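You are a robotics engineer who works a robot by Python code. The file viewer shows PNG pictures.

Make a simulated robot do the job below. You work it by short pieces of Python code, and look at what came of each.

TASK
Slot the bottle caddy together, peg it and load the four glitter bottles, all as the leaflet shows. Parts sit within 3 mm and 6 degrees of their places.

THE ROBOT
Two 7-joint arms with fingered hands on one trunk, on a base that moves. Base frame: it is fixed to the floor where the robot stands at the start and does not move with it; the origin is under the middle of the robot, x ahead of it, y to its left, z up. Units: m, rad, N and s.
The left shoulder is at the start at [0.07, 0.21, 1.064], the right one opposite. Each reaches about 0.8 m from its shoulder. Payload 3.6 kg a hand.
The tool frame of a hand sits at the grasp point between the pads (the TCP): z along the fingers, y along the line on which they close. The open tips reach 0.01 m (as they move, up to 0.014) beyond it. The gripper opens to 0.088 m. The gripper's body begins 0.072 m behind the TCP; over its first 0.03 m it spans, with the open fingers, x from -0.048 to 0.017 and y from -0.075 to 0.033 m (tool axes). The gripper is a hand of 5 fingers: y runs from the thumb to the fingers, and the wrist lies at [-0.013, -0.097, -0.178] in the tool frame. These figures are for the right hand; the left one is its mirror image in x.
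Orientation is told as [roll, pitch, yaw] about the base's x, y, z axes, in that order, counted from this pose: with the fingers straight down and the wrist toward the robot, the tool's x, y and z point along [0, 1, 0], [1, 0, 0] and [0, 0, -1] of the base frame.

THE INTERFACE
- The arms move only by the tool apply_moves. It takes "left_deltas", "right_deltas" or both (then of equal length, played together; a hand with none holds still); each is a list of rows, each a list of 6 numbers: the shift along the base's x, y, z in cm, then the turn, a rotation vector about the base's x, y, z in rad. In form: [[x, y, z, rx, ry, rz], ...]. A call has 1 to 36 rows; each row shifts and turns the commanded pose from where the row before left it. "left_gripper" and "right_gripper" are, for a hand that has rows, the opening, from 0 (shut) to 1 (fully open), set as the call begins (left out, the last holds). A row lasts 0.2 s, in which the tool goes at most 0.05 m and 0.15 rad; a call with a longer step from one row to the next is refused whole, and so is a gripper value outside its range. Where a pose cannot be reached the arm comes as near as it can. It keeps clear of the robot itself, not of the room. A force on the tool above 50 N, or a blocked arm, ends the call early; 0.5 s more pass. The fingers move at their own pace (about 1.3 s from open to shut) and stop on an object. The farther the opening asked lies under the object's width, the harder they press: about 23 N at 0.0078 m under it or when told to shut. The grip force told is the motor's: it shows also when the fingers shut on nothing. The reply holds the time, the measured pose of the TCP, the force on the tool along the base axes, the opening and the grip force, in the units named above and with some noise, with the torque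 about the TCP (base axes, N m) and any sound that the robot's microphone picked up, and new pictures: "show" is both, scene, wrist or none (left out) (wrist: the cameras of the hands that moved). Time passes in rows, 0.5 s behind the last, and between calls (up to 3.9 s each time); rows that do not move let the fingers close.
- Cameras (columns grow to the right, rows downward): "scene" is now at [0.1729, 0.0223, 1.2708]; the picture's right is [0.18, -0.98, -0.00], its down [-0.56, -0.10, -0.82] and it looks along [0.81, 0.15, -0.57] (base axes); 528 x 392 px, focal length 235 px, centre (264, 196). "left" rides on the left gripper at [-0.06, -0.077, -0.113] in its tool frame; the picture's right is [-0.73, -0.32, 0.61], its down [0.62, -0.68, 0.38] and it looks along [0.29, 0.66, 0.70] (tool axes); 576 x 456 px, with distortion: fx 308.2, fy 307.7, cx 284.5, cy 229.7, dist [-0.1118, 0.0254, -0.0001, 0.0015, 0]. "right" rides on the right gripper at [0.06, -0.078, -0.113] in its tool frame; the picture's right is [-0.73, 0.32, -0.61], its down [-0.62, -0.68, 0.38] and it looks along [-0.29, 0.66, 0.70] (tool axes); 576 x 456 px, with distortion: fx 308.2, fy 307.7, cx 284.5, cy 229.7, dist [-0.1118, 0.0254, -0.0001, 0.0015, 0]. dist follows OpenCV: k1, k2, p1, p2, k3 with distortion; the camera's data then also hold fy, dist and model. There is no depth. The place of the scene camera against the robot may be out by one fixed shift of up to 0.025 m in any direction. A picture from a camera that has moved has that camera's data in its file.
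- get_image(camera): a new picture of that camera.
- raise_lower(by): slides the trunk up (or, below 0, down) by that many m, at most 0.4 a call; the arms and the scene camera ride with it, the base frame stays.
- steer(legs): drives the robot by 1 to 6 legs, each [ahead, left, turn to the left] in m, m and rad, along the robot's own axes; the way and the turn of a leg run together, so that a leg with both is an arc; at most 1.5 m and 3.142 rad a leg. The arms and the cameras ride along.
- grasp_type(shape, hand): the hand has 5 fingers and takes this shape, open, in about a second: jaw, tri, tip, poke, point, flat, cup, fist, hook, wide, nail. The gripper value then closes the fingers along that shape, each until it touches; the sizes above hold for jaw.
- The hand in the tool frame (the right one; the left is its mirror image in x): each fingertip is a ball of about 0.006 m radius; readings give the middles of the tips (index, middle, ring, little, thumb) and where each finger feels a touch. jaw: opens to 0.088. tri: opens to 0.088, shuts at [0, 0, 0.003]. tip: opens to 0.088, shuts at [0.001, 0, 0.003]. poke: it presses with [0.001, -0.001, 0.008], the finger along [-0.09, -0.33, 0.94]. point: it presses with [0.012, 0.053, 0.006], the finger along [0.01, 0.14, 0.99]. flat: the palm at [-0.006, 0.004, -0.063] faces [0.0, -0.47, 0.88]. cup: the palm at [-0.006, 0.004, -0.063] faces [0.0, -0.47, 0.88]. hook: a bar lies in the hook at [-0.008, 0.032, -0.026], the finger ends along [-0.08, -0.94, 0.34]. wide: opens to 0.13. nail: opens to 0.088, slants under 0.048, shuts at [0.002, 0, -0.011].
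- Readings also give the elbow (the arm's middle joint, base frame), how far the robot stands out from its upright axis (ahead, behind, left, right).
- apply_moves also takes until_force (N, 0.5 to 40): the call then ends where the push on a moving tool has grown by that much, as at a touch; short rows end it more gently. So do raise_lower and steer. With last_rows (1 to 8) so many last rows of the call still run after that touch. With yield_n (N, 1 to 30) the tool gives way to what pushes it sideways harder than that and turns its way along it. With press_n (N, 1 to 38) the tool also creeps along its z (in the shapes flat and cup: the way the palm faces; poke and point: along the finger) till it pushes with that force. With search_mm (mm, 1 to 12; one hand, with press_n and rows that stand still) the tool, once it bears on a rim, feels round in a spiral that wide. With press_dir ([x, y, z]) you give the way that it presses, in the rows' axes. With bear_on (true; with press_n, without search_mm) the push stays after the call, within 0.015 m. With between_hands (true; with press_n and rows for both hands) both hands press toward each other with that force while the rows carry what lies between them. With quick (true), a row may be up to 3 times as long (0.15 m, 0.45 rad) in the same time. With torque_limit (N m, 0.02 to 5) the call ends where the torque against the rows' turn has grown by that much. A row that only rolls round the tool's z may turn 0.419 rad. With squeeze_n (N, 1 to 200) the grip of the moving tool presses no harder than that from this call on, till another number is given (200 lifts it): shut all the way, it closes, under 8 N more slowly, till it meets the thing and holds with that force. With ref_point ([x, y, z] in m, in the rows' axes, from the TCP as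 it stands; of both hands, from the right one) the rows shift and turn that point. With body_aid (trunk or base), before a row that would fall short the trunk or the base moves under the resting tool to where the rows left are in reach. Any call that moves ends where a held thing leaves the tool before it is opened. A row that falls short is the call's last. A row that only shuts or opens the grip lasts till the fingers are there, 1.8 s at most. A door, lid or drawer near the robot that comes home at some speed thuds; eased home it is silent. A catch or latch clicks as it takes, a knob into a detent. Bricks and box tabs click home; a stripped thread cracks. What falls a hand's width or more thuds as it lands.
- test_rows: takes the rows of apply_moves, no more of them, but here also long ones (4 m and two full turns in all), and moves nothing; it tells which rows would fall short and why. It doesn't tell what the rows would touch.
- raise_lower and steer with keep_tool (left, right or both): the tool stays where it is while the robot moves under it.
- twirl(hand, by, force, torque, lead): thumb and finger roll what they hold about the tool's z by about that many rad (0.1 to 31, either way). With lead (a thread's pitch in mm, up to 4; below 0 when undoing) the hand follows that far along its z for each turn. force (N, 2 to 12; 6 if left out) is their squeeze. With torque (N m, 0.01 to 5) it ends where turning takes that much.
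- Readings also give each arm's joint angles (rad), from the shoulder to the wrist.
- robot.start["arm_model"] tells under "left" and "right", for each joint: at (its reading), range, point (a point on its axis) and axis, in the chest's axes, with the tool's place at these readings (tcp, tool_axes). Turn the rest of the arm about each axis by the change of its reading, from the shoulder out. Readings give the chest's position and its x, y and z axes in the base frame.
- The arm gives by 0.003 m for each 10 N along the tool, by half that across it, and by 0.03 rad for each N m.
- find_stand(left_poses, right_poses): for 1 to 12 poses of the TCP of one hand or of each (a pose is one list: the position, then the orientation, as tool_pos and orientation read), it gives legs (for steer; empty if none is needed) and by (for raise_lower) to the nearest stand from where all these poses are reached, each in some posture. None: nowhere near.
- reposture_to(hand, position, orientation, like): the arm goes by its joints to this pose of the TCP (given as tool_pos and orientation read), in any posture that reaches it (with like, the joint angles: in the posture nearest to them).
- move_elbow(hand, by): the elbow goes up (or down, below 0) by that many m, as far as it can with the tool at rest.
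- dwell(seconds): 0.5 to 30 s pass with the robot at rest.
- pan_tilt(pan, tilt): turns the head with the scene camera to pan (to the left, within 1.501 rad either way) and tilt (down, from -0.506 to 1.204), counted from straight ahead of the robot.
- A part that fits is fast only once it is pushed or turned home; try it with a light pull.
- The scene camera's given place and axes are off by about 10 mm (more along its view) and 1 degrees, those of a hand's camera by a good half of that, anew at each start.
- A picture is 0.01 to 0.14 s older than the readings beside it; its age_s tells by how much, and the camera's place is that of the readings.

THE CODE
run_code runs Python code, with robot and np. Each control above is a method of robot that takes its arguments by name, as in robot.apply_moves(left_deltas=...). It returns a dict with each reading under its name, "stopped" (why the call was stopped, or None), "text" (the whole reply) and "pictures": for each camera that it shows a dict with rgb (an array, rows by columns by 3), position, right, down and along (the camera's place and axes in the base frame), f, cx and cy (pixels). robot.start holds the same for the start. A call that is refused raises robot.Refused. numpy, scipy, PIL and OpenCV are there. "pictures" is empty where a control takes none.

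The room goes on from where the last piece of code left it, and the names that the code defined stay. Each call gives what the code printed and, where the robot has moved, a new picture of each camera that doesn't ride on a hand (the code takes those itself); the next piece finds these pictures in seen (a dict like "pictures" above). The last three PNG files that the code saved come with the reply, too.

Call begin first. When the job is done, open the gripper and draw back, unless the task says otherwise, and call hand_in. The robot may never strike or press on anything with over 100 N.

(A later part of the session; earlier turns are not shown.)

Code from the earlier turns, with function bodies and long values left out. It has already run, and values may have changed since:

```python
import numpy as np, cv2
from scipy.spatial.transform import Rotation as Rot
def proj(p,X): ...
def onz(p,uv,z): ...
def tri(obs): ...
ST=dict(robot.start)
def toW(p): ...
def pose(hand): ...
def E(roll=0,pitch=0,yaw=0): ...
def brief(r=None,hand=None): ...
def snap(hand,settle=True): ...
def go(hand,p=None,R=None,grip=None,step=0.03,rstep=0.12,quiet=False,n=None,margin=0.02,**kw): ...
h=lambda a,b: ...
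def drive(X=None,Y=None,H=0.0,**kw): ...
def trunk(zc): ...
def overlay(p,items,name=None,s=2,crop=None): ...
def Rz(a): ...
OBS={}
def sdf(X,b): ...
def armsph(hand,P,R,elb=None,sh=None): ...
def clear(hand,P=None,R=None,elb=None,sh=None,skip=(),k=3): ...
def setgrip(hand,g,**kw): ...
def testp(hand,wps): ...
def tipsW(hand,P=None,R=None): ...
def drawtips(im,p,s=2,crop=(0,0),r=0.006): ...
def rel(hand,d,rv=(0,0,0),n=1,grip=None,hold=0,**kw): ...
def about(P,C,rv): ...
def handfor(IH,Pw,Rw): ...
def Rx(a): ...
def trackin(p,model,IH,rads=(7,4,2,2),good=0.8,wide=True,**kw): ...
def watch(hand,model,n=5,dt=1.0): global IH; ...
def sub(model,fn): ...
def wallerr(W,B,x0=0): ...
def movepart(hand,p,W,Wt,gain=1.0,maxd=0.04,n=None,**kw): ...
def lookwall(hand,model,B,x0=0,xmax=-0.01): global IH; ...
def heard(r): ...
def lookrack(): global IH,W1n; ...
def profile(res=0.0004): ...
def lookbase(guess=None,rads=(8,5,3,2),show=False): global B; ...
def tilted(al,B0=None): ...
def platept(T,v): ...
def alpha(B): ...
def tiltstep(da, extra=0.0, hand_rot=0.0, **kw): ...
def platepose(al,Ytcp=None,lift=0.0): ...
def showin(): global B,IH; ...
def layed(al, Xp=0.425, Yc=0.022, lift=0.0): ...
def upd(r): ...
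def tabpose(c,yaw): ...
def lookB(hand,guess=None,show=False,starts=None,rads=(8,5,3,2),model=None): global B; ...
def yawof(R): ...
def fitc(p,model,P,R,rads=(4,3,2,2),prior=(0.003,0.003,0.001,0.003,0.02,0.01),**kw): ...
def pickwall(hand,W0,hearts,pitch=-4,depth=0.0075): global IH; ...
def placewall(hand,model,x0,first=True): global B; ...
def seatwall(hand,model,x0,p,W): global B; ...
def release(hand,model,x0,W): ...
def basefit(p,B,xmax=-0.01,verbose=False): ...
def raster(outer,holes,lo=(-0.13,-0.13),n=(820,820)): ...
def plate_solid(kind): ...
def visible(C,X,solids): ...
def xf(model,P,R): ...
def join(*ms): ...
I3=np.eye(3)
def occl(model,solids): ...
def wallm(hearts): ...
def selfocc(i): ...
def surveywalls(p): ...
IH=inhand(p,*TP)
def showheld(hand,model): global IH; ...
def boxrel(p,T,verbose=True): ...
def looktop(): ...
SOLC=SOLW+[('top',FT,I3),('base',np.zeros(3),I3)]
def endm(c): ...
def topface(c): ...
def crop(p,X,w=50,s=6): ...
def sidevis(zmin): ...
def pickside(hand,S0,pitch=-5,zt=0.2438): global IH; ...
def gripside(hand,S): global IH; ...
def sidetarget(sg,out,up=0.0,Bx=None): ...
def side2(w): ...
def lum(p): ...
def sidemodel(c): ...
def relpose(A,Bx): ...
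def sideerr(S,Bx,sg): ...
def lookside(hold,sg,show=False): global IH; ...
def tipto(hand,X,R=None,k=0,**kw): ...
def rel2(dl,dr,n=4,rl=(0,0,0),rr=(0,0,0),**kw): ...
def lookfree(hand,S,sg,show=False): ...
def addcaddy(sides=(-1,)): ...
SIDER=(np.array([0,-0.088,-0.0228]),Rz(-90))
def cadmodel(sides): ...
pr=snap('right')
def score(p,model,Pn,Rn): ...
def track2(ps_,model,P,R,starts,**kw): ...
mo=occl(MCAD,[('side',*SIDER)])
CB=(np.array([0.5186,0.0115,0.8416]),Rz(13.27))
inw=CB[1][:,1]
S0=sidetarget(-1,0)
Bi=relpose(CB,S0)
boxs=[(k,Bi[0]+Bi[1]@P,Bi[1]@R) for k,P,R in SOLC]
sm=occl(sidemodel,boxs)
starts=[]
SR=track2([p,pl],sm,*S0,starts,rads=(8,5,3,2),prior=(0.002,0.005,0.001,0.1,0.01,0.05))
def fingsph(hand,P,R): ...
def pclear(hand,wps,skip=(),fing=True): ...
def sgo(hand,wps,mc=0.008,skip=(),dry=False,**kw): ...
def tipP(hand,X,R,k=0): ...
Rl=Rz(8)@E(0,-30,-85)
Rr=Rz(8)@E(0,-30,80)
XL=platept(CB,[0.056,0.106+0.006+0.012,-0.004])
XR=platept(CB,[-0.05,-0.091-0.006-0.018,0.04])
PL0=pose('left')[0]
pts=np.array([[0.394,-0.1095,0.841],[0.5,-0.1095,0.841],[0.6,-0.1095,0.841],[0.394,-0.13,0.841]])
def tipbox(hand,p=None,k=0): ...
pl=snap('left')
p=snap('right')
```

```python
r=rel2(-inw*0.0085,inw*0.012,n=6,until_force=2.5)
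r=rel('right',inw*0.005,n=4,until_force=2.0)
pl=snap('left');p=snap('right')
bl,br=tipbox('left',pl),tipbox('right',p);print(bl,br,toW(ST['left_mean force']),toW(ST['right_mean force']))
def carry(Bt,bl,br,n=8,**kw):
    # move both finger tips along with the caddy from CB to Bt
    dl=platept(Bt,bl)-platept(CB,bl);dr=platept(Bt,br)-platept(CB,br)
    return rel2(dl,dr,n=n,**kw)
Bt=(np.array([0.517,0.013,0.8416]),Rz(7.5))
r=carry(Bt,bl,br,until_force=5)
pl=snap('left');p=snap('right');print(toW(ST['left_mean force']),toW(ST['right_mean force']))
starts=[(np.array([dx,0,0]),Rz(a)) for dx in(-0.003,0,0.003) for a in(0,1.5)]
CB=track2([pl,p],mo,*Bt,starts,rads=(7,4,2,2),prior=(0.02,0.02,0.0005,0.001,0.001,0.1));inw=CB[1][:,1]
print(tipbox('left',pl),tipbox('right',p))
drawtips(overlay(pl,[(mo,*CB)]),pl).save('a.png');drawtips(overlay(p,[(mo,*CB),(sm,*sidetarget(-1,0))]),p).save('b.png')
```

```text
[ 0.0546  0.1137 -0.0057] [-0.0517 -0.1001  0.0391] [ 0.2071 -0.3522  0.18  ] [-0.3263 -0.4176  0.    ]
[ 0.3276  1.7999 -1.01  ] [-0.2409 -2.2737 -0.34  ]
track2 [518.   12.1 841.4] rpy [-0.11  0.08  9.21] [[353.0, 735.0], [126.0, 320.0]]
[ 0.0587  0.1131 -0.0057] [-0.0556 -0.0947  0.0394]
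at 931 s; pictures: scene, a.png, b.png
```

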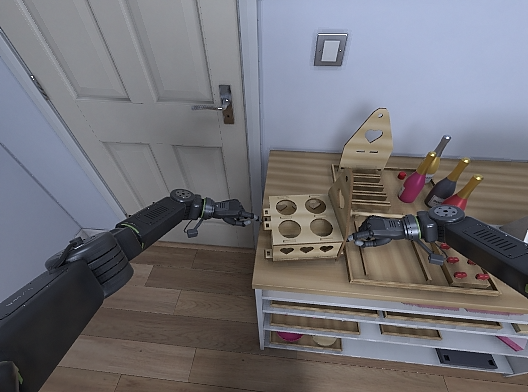

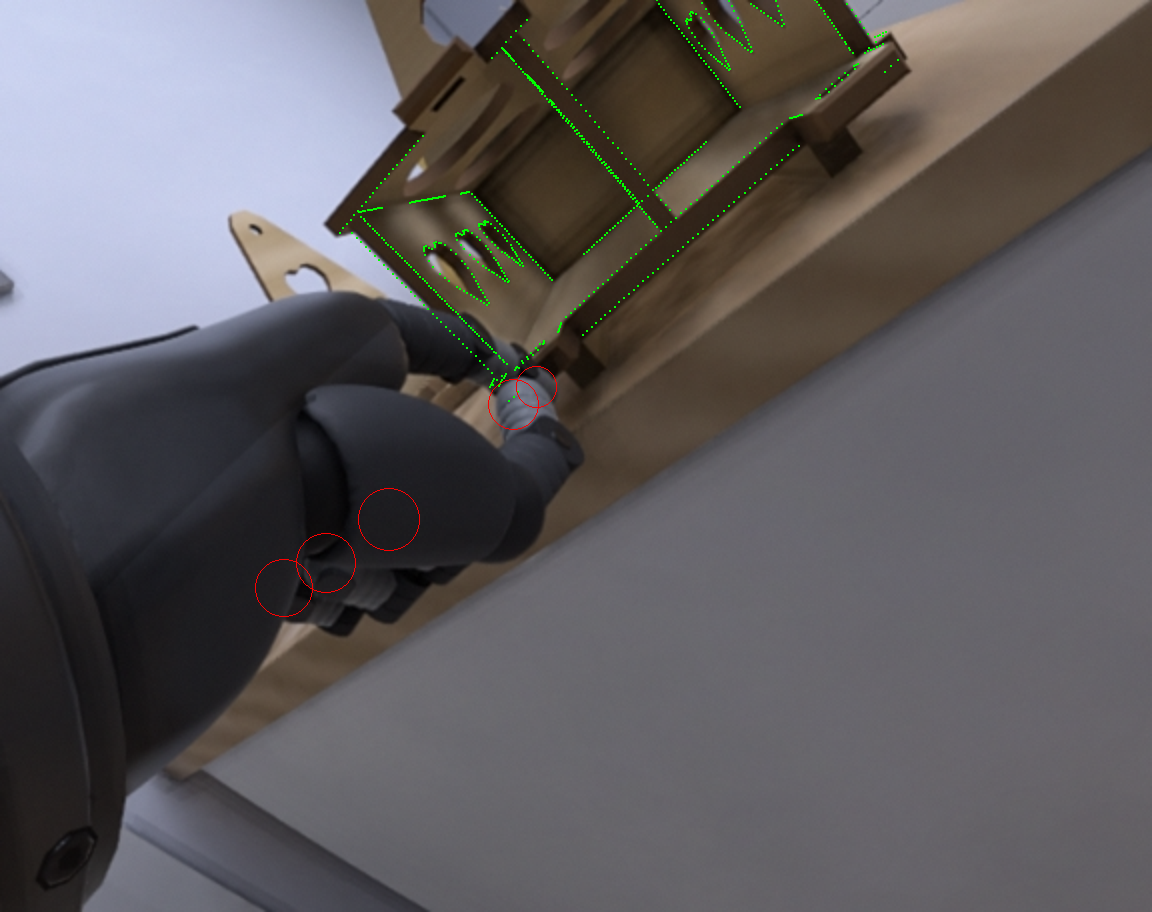

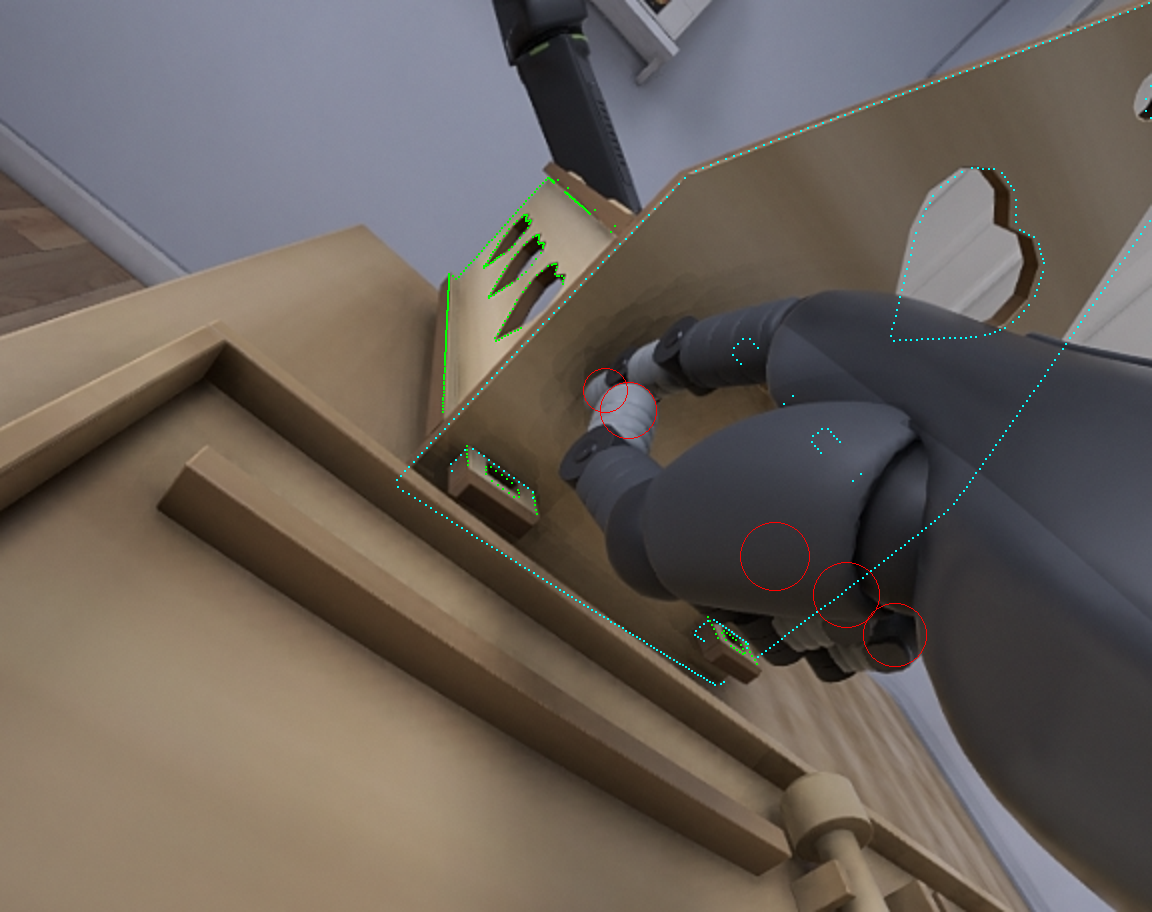

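```python
bl,br=tipbox('left',pl),tipbox('right',p)
Bt=(np.array([0.516,0.015,0.8416]),Rz(2.0))
r=carry(Bt,bl,br,n=10,until_force=4)
pl=snap('left');p=snap('right');print(toW(ST['left_mean force']),toW(ST['right_mean force']))
CB=track2([pl,p],mo,*Bt,starts,rads=(7,4,2,2),prior=(0.02,0.02,0.0005,0.001,0.001,0.1));inw=CB[1][:,1]
print(tipbox('left',pl),tipbox('right',p))
drawtips(overlay(pl,[(mo,*CB)]),pl).save('a.png');drawtips(overlay(p,[(mo,*CB),(sm,*sidetarget(-1,0))]),p).save('b.png')
```

```text
[-0.2079 -0.396   0.21  ] [ 0.2106  0.0259 -0.08  ]
track2 [516.   15.7 841.9] rpy [-0.08  0.    0.5 ] [[405.0, 697.0], [61.0, 276.0]]
[ 0.0565  0.115  -0.0039] [-0.053  -0.0968  0.0395]
at 935 s; pictures: scene, a.png, b.png
```

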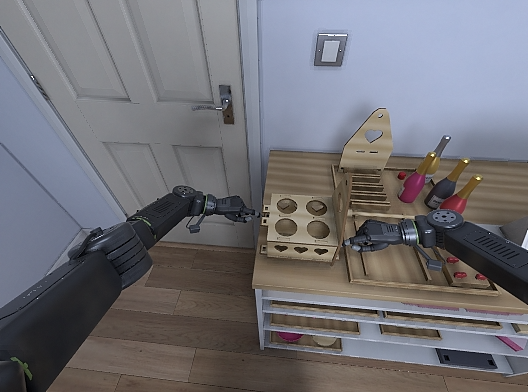

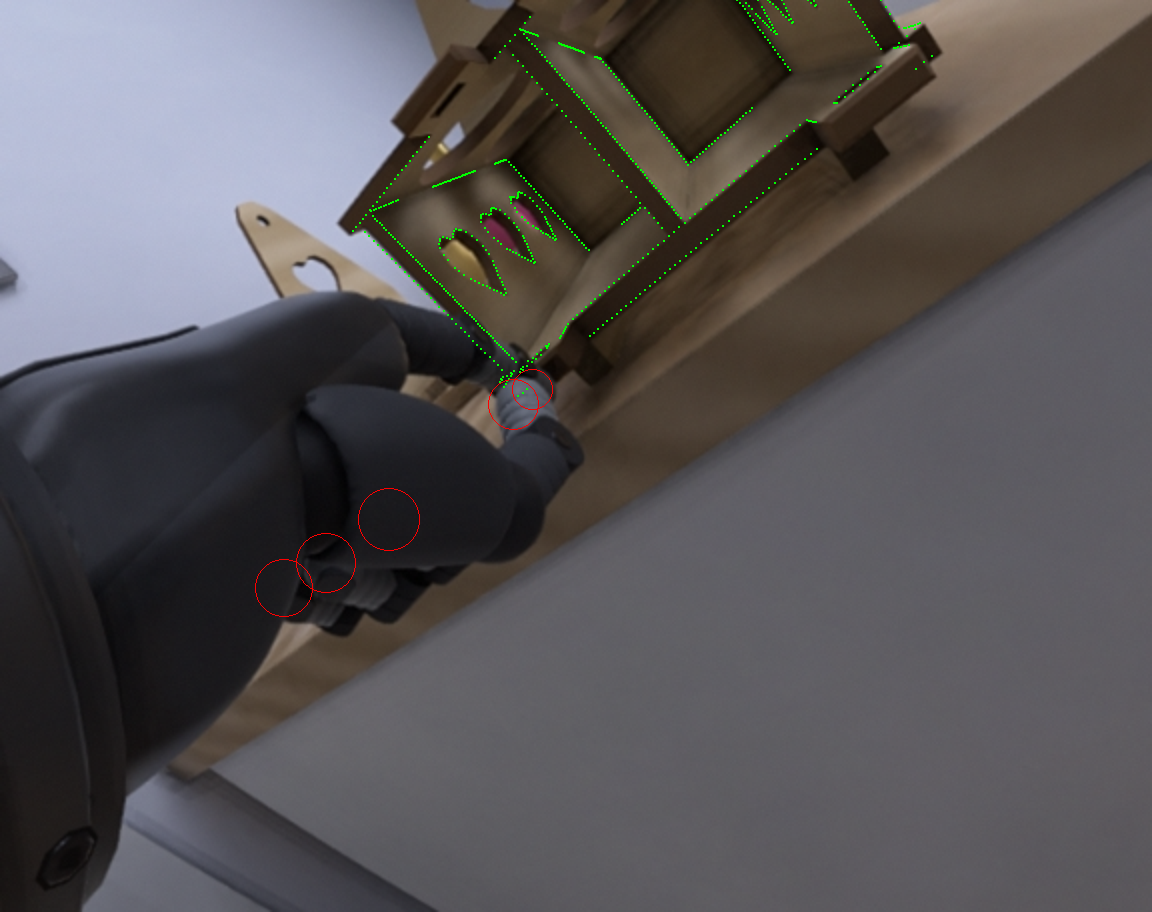

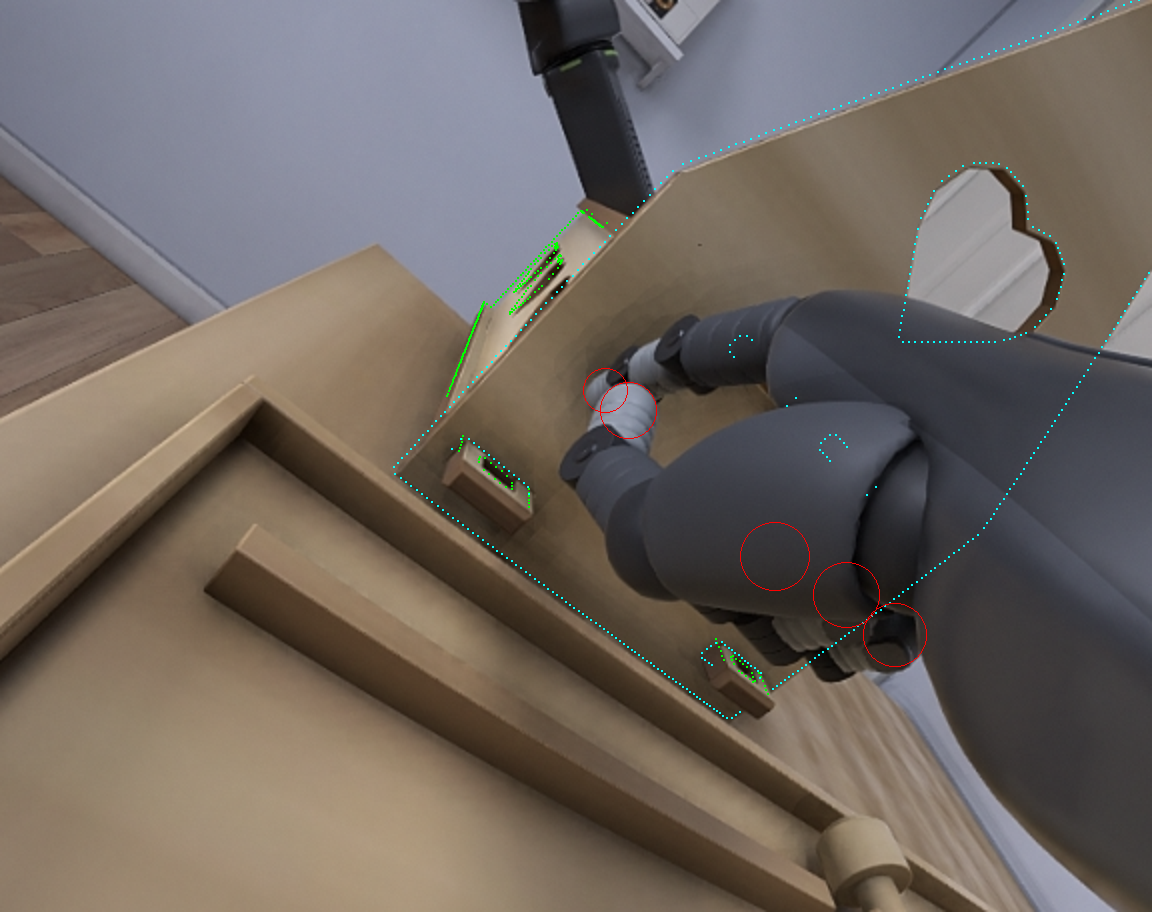

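```python
CB=(np.array([0.516,0.0157,0.8416]),Rz(0.5));inw=CB[1][:,1];addcaddy(sides=(-1,))
rel2(inw*0.035,-inw*0.035,n=4)
PL,RL=pose('left');PR,RR=pose('right')
sgo('left',[(PL+[0,0.03,0.1],RL)])
sgo('right',[(PR+[-0.02,-0.01,0.08],RR)])
pl=snap('left');p=snap('right')
m=cadmodel([SIDER])
Bq=track2([pl,p],m,*CB,[(np.zeros(3),I3),(np.array([0.002,0,0]),I3)],rads=(5,3,2,2),prior=(0.02,0.02,0.0005,0.001,0.001,0.1))
overlay(pl,[(m,*Bq)],'a.png');overlay(p,[(m,*Bq)],'b.png')
```

```text
left clear [(0.0354, 'table', 'f0'), (0.0388, 'caddy', 'f0'), (0.2288, 'cs-1_0', 'f0')] 
right clear [(0.0206, 'caddy', 'f0'), (0.0346, 'cs-1_0', 'f0'), (0.0415, 'rimL', 'f0')] 
track2 [516.1  15.1 841.3] rpy [-0.05  0.01  0.61] [[1053.0, 1860.0], [114.0, 675.0]]
at 942 s; pictures: scene, a.png, b.png
```

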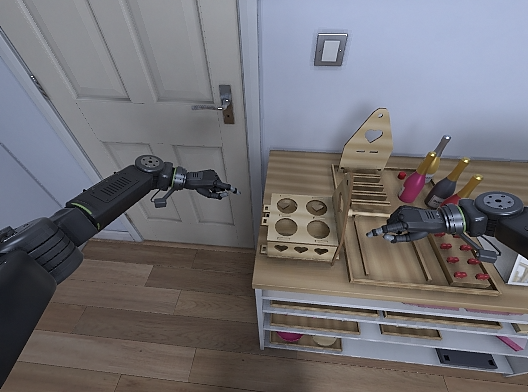

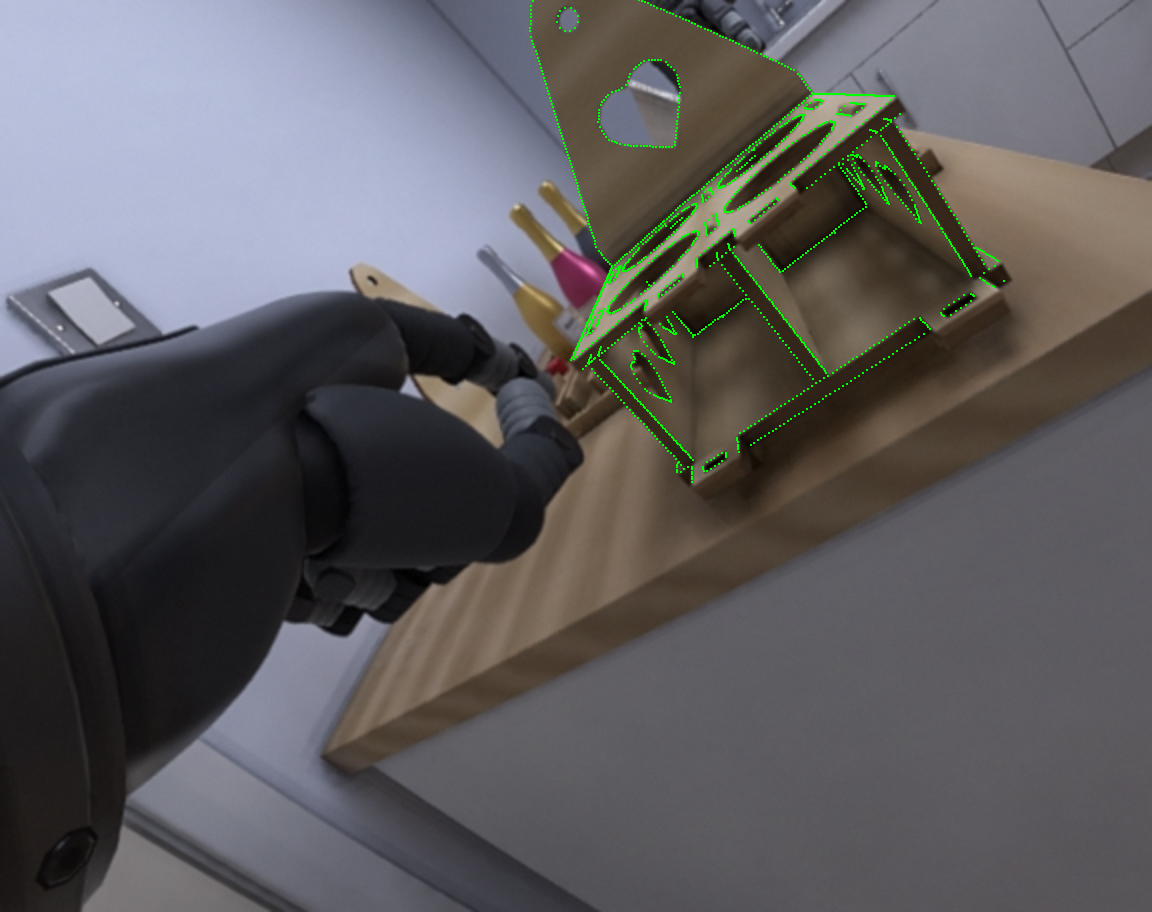

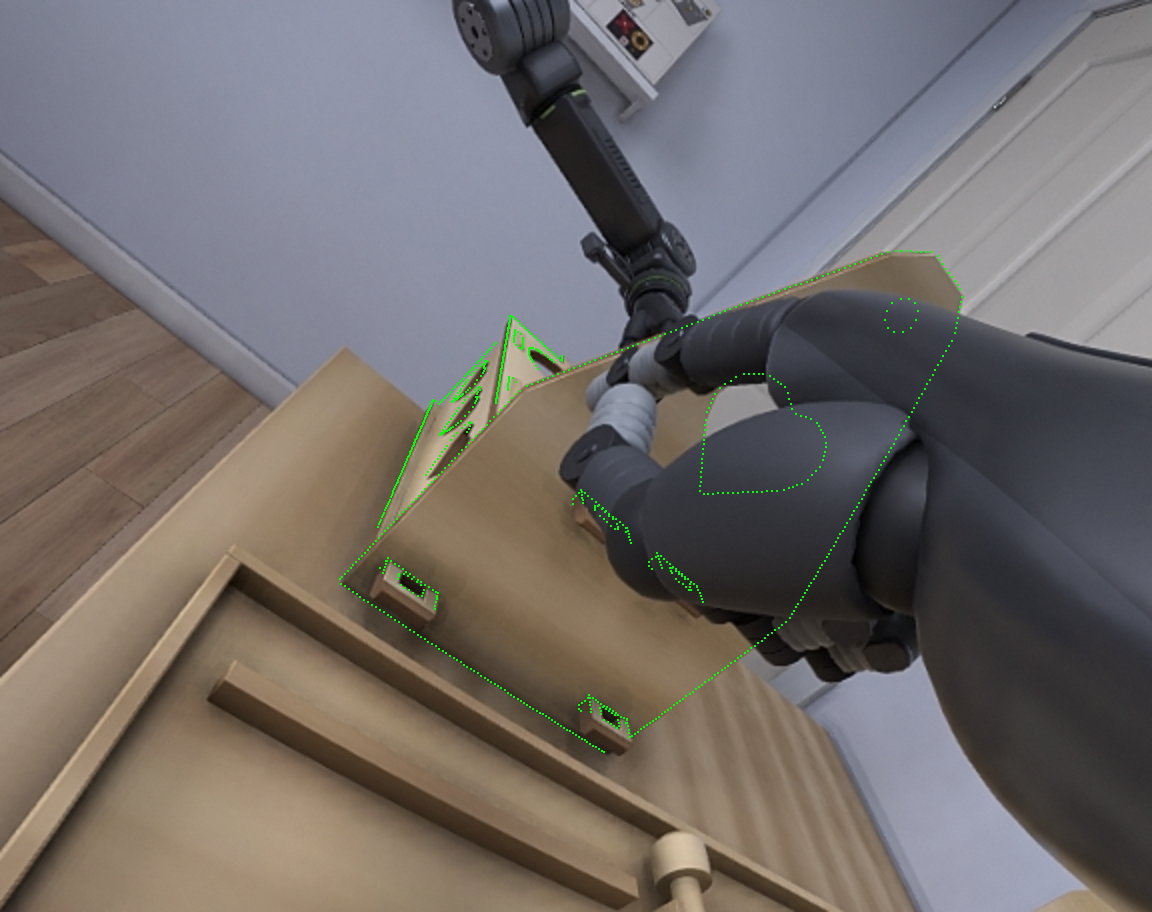

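```python
CB=(np.array([0.516,0.0151,0.8416]),Rz(0.6));inw=CB[1][:,1];addcaddy(sides=(-1,))
PL,RL=pose('left');PR,RR=pose('right')
sgo('left',[(np.array([0.45,0.34,0.98]),E(0,-30,-60))])
sgo('right',[(PR+[0,-0.02,0.12],RR),(np.array([0.50,-0.2,1.13]),E(0,-10,10))])
trunk(1.29)
upd(robot.grasp_type(shape='tri',hand='right'));setgrip('right',0.18)
drive(0.07,0.02)
brief();print(clear('right'),clear('left'),ST['right_joint angles'])
```

```text
left clear [(0.0734, 'caddy', 'f0'), (0.1311, 'table', 'f0'), (0.2612, 'cs-1_0', 'f0')] 
right clear [(0.0434, 'cs-1_1', 'f0'), (0.0464, 'cs-1_0', 'f0'), (0.0507, 'cs-1_2', 'f0')] 
chest z 1.2923 None
base [ 0.0657  0.0196 -0.0032] None
left p [0.5485 0.2992 1.0411] rpy [  0.3 -30.3 -60.1] F [ 0.7 -0.1  0.5] T [-0.04  0.02  0.01] gap 0.0805 gf 0.0
right p [ 0.5982 -0.2404  1.1879] rpy [  0.2 -10.3   9.9] F [-1.4 -1.2 -0.6] T [ 0.    0.02 -0.03] gap 0.0157 gf 0.1
[(0.216, 'cs-1_3', 'palm'), (0.229, 'pinkn', 'palm'), (0.241, 'redn', 'palm')] [(0.231, 'caddy', 'palm'), (0.298, 'table', 'palm'), (0.363, 'cs-1_3', 'palm')] [1.447, 1.22, -1.239, 2.079, 1.107, -1.138, 0.745]
at 955 s; pictures: scene
```

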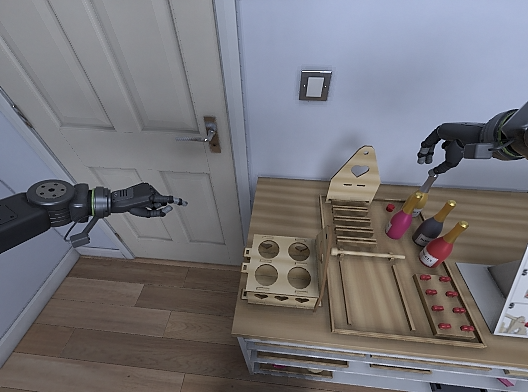

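```python
S0=(np.array([0.8265,-0.2073,0.8252]),Rz(0.45))
Rg=Rz(0.45)@E(0,-4,0);Pg=platept(S0,[0,0,0.2438])
ok=sgo('right',[(Pg+[-0.07,0,0.06],Rg),(Pg+[0,0,0.05],Rg),(Pg,Rg),(Pg+[0,0,0.08],Rg)],skip=('s2t',),dry=True)
if ok: p,S=pickside('right',S0,pitch=-4)
```

```text
right clear [(0.0388, 's2m', 'f4'), (0.0882, 's2', 'f4'), (0.0962, 'wall', 'palm')] 
[(0.064, 's2t', 'palm'), (0.097, 'wall', 'palm')] [1.482, 0.391, -1.286, 0.723, 1.096, -0.993, 0.356]
gop err [ 0.7 -0.3 -0.9] [-0.   0.3 -0.1]
fit [ 826.5 -207.3  824.9] rpy [-0.06 -0.    0.5 ] n 377 inl 376 med 0.06
fit [ 827.2 -207.5  825.7] rpy [-0.09 -0.09  0.5 ] n 354 inl 353 med 0.06
   tips [[14.3, 6.7, 239.7], [15.1, -9.2, 241.5], [-13.1, -0.2, 239.0]]
at 965 s; pictures: scene, a.png
```

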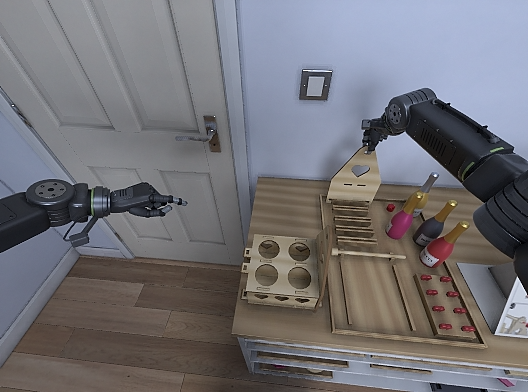

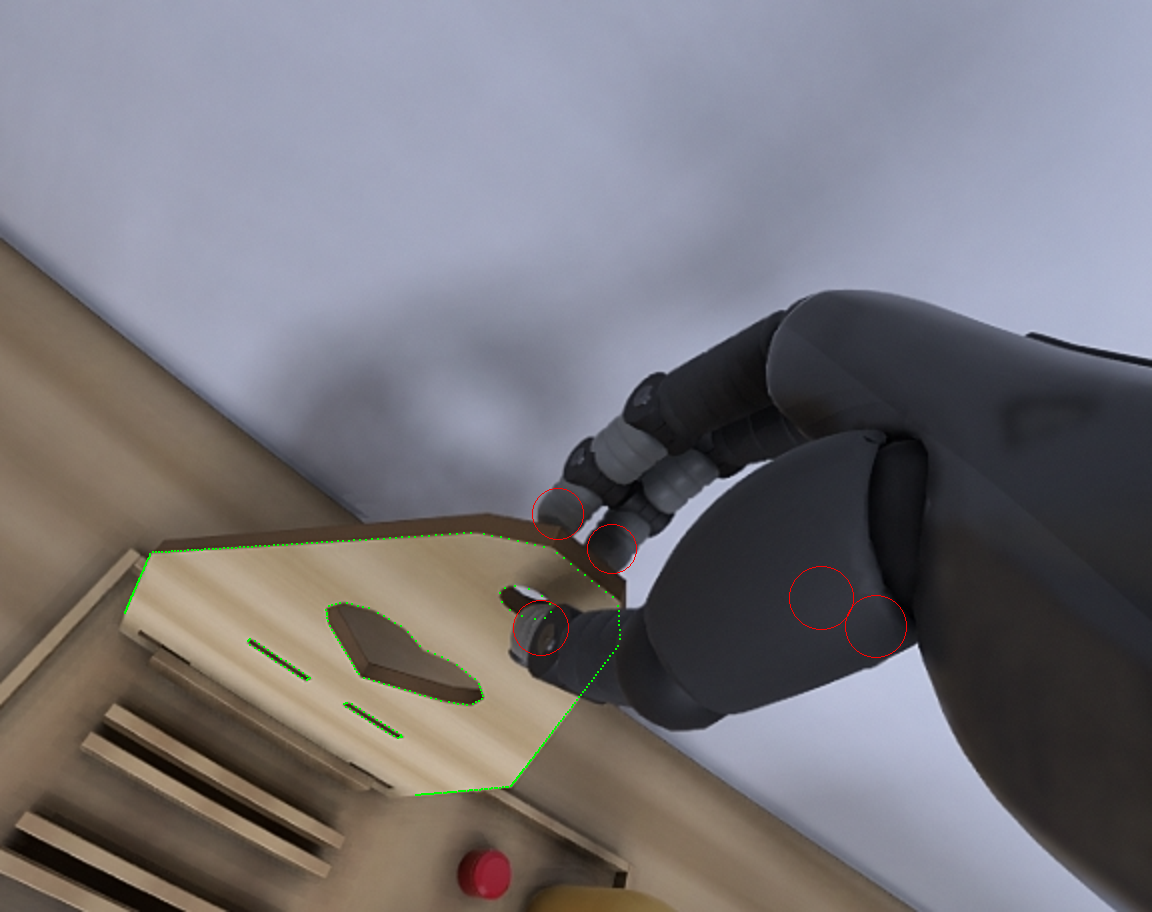

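```python
rel('right',[-0.0006,0.0005,0.002],hold=1)
p,S=gripside('right',S)
```

```text
fit [ 826.2 -207.9  825.6] rpy [-0.13 -0.43  1.  ] n 357 inl 357 med 0.06
   tips [[7.3, 9.9, 239.4], [8.2, -9.2, 240.4], [-6.0, 0.4, 240.6]]
in-hand [ 825.4 -206.5  833.7] rpy [ 0.56 -0.47  1.01] score 326/359
   tips [[7.2, 7.8, 239.4], [8.0, -8.2, 240.6], [-6.2, 1.4, 240.6]] F [ 0.2 -0.2 -0.8] [1, 1, 0, 0, 1] t 971.1
in-hand [ 822.2 -205.3  861.6] rpy [0.84 0.55 1.64] score 488/534
   tips [[7.2, 7.8, 239.6], [7.8, -8.2, 240.8], [-6.3, 1.6, 240.6]] F [-0.4  0.2 -1.2] [1, 1, 0, 0, 1] t 973.4
at 973 s; pictures: scene, a.png
```

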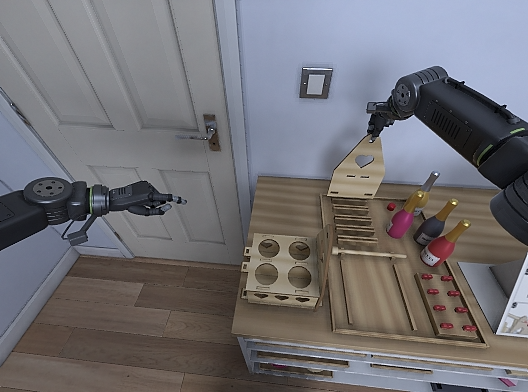

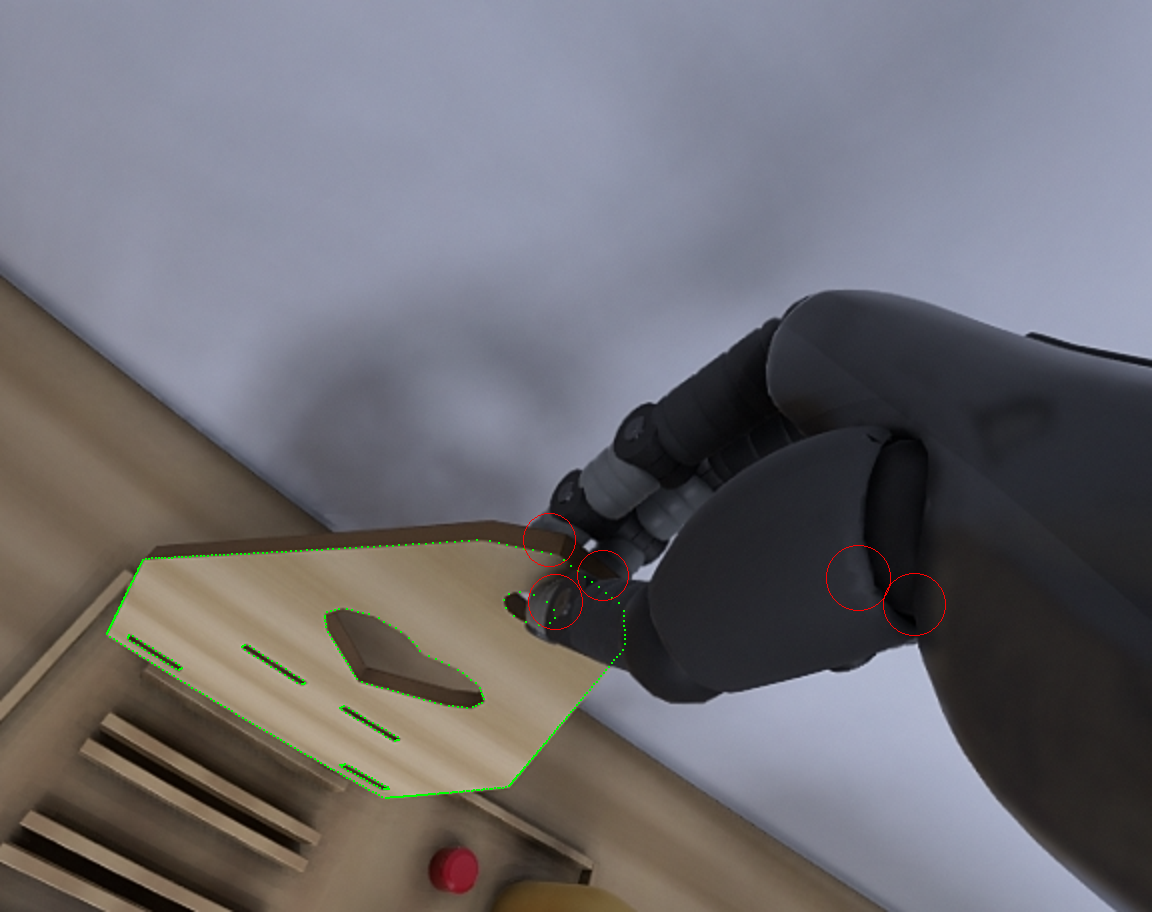

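```python
for k in('s2','s2m','s2t'):OBS.pop(k,None)
def heldclear(hand,wps,pts,skip=()):
    P0,R0_=pose(hand);res={};L=IH[0]+pts@IH[1].T
    for P1,R1 in wps:
        rv=Rot.from_matrix(R1@R0_.T).as_rotvec();n=max(2,int(np.linalg.norm(np.array(P1)-P0)/0.008),int(np.linalg.norm(rv)/0.05))
        for t in np.linspace(0,1,n+1)[1:]:
            P=P0+(np.array(P1)-P0)*t;R=Rot.from_rotvec(rv*t).as_matrix()@R0_
            X=P+L@R.T
            for k,b in OBS.items():
                if k in skip:continue
                d=sdf(X,b).min()
                if k not in res or d<res[k][0]:res[k]=(round(float(d),4),k)
        P0,R0_=np.array(P1),R1
    return sorted(res.values())[:3]
SP=sidemodel(np.array([1.,0,0]))[0][::3]
w=[handfor(IH,[0.80,-0.20,0.89],Rz(2)),handfor(IH,[0.745,-0.12,0.89],Rz(25)),handfor(IH,[0.735,-0.02,0.89],Rz(55))]
print(heldclear('right',w,SP))
sgo('right',w,step=0.02,rstep=0.08)
p,S=showheld('right',sidemodel);print(clear('right'),ST['right_joint angles'])
w=[handfor(IH,[0.72,0.06,0.89],Rz(90))];print(heldclear('right',w,SP));sgo('right',w,dry=True)
```

```text
[(0.0324, 'rimL'), (0.0486, 'table'), (0.0754, 'caddy')]
right clear [(0.1032, 'wall', 'palm'), (0.1664, 'cs-1_3', 'cam'), (0.1753, 'pinkn', 'f4')] 
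in-hand [735.3 -17.9 889.9] rpy [ 0.52  0.   56.58] score 471/538
   tips [[7.3, 7.8, 239.7], [7.6, -8.2, 241.1], [-6.1, 0.2, 240.1]] F [-0.2 -0.1 -1. ] [1, 1, 0, 0, 1] t 978.3
[(0.168, 'cs-1_3', 'cam'), (0.175, 'wall', 'palm'), (0.196, 'cs-1_2', 'cam')] [1.442, 0.339, -1.236, 1.058, 1.504, -1.058, -0.311]
[(0.0446, 'caddy'), (0.07, 'table'), (0.0772, 'rimL')]
right clear [(0.1678, 'cs-1_3', 'cam'), (0.176, 'wall', 'palm'), (0.1897, 'cs-1_2', 'f4')]
at 978 s; pictures: scene
```

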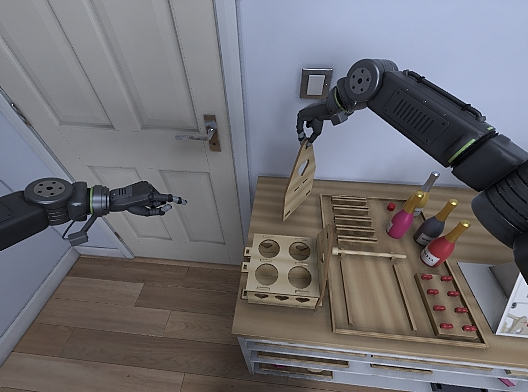

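```python
sgo('right',w,step=0.02,rstep=0.08)
drive(0.066,0.115)
p,S=showheld('right',sidemodel)
print(clear('right'))
drive(-0.01,0.115)
p,S=showheld('right',sidemodel);print(clear('right'),ST['right_joint angles'])
T=sidetarget(1,0.045,0.03);w=[handfor(IH,*T)]
print(T[0],heldclear('right',w,SP));sgo('right',w,dry=True)
T=sidetarget(1,0.0,0.0);print(testp('right',w+[handfor(IH,*T)]))
```

```text
right clear [(0.1678, 'cs-1_3', 'cam'), (0.176, 'wall', 'palm'), (0.1897, 'cs-1_2', 'f4')] 
base [ 0.0661  0.1136 -0.0012] None
in-hand [719.2 157.9 889.4] rpy [ 0.39 -0.19 90.33] score 409/464
   tips [[7.5, 7.8, 239.7], [7.6, -8.2, 241.2], [-6.0, 0.3, 240.2]] F [-0.3  0.2 -1.5] [1, 1, 0, 0, 1] t 983.0
[(0.168, 'cs-1_3', 'fore'), (0.182, 'wall', 'wrist'), (0.203, 'cs-1_2', 'fore')]
base [-0.0107  0.1152 -0.0022] None
in-hand [642.9 159.4 889. ] rpy [ 0.42  0.06 90.42] score 465/518
   tips [[7.3, 7.7, 239.7], [7.5, -8.3, 241.2], [-6.1, 0.5, 240.3]] F [ 0.4 -0.  -1.2] [1, 1, 0, 0, 1] t 985.5
[(0.178, 'cs-1_3', 'fore'), (0.21, 'cs-1_2', 'fore'), (0.239, 'caddy', 'palm')] [1.539, -0.124, -1.084, 0.276, 1.747, -1.36, -1.206]
[0.5146 0.1481 0.8492] [(0.03, 'caddy'), (0.0346, 'table'), (0.22, 'cs-1_0')]
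right clear [(0.1622, 'caddy', 'f4'), (0.1648, 'cs-1_3', 'cam'), (0.1907, 'cs-1_2', 'cam')] 
(3, 'every row is in reach')
at 985 s; pictures: scene
```

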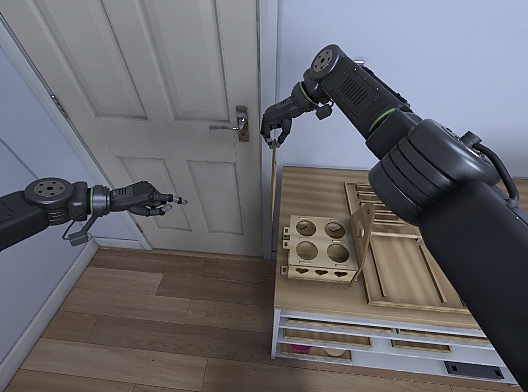

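```python
EXTRA=[('side',*SIDER)]
sgo('right',w,step=0.02,rstep=0.08)
p,S,o=lookside('right',1);print(clear('right'))
r=movepart('right',p,S,sidetarget(1,0.027,0.003,o[0][1]),until_force=3)
p,S,o=lookside('right',1,show=True);print(clear('right'))
Rl=CB[1]@E(0,-30,-85)
XL=platept(CB,[0,0.091+0.027+0.006+0.03,0.028])
sgo('left',[(tipP('left',XL+[0,0.05,0.03],Rl),Rl),(tipP('left',XL,Rl),Rl),(tipP('left',XL-inw*0.057,Rl),Rl)],dry=True)
```

```text
right clear [(0.1622, 'caddy', 'f4'), (0.1648, 'cs-1_3', 'cam'), (0.1907, 'cs-1_2', 'cam')] 
in-hand [511.9 146.2 850.9] rpy [ 0.16  0.16 90.96] score 464/522
   box [517.9  16.9 841.6] 0.57 err[x,out,z] front,back,upper [[-4.7, 40.9, 32.3], [-4.7, 41.7, 32.1], [-4.5, 41.5, 32.4]]
   F L [ 0. -0. -0.] R [ 0.2  0.3 -1.1] tips [[7.0, 8.0, 239.0], [7.0, -8.0, 241.0], [-6.0, 1.0, 240.0]]
[(0.139, 'cs-1_3', 'fore'), (0.172, 'cs-1_2', 'fore'), (0.193, 'caddy', 'palm')]
in-hand [515.4 133.1 820. ] rpy [ 0.25 -0.32 90.44] score 362/433
   box [517.2  17.3 841.3] 0.51 err[x,out,z] front,back,upper [[-0.7, 27.8, 1.8], [-0.7, 27.6, 1.3], [-0.4, 27.2, 1.8]]
   F L [ 0.4 -0.3  0.2] R [ 0.2 -0.1 -1.1] tips [[7.0, 8.0, 239.0], [7.0, -8.0, 241.0], [-6.0, 1.0, 240.0]]
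[(0.114, 'cs-1_3', 'fore'), (0.148, 'cs-1_2', 'fore'), (0.161, 'caddy', 'palm')]
left clear [(-0.016, 'caddy', 'f0'), (0.0434, 'table', 'f0'), (0.174, 'cs-1_0', 'f0')]
at 990 s; pictures: scene, a.png
```

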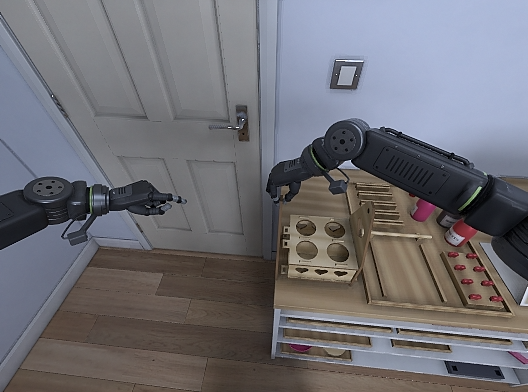

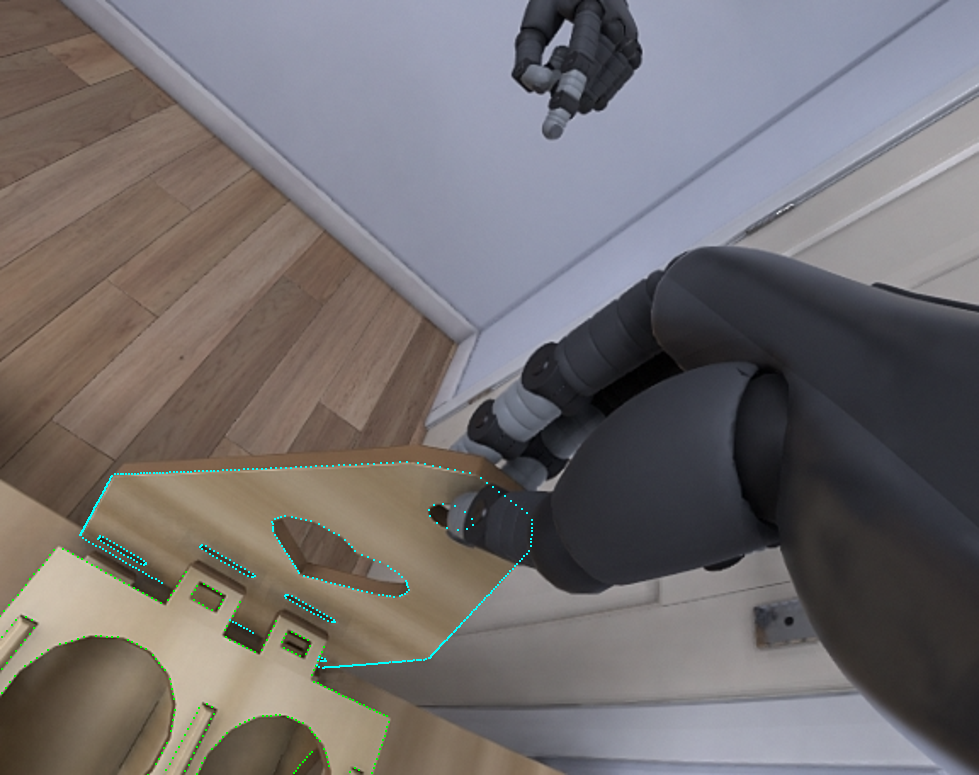

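```python
CB=(np.array([0.5172,0.0172,0.8414]),Rz(0.53));inw=CB[1][:,1];addcaddy(sides=(-1,))
Rl=CB[1]@E(0,-30,-85)
XL=platept(CB,[0,0.091+0.027+0.006+0.02,0.028])
sgo('left',[(tipP('left',XL+[0,0.06,0.03],Rl),Rl),(tipP('left',XL,Rl),Rl)])
p,S,o=lookside('right',1)
r=movepart('right',p,S,sidetarget(1,0.0235,0.0018,o[0][1]),until_force=2.5)
p,S,o=lookside('right',1,show=True)
pl=snap('left');print(tipbox('left',pl));drawtips(overlay(pl,[(sidemodel,*S)]),pl).save('b.png')
```

```text
left clear [(0.031, 'caddy', 'f0'), (0.0506, 'table', 'f0'), (0.221, 'cs-1_0', 'f0')] 
in-hand [515.2 131.9 820.1] rpy [ 0.23 -0.44 90.54] score 354/434
   box [517.1  16.2 841.4] 0.54 err[x,out,z] front,back,upper [[-0.8, 27.5, 1.7], [-0.8, 27.5, 1.2], [-0.5, 26.9, 1.7]]
   F L [-0.2  0.  -0.3] R [ 0.2 -0.3 -1. ] tips [[8.0, 8.0, 239.0], [8.0, -8.0, 241.0], [-6.0, 1.0, 240.0]]
in-hand [515.  129.5 820.8] rpy [ 0.28 -0.19 90.45] score 318/383
   box [517.   17.  841.7] 0.48 err[x,out,z] front,back,upper [[-0.9, 24.5, 2.2], [-0.9, 24.4, 1.6], [-0.6, 24.2, 2.1]]
   F L [ 0.1 -0.4 -0.1] R [-0.2  0.2 -1.2] tips [[8.0, 8.0, 239.0], [8.0, -8.0, 241.0], [-6.0, 1.0, 240.0]]
[0.0003 0.1433 0.0291]
at 996 s; pictures: scene, a.png, b.png
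```

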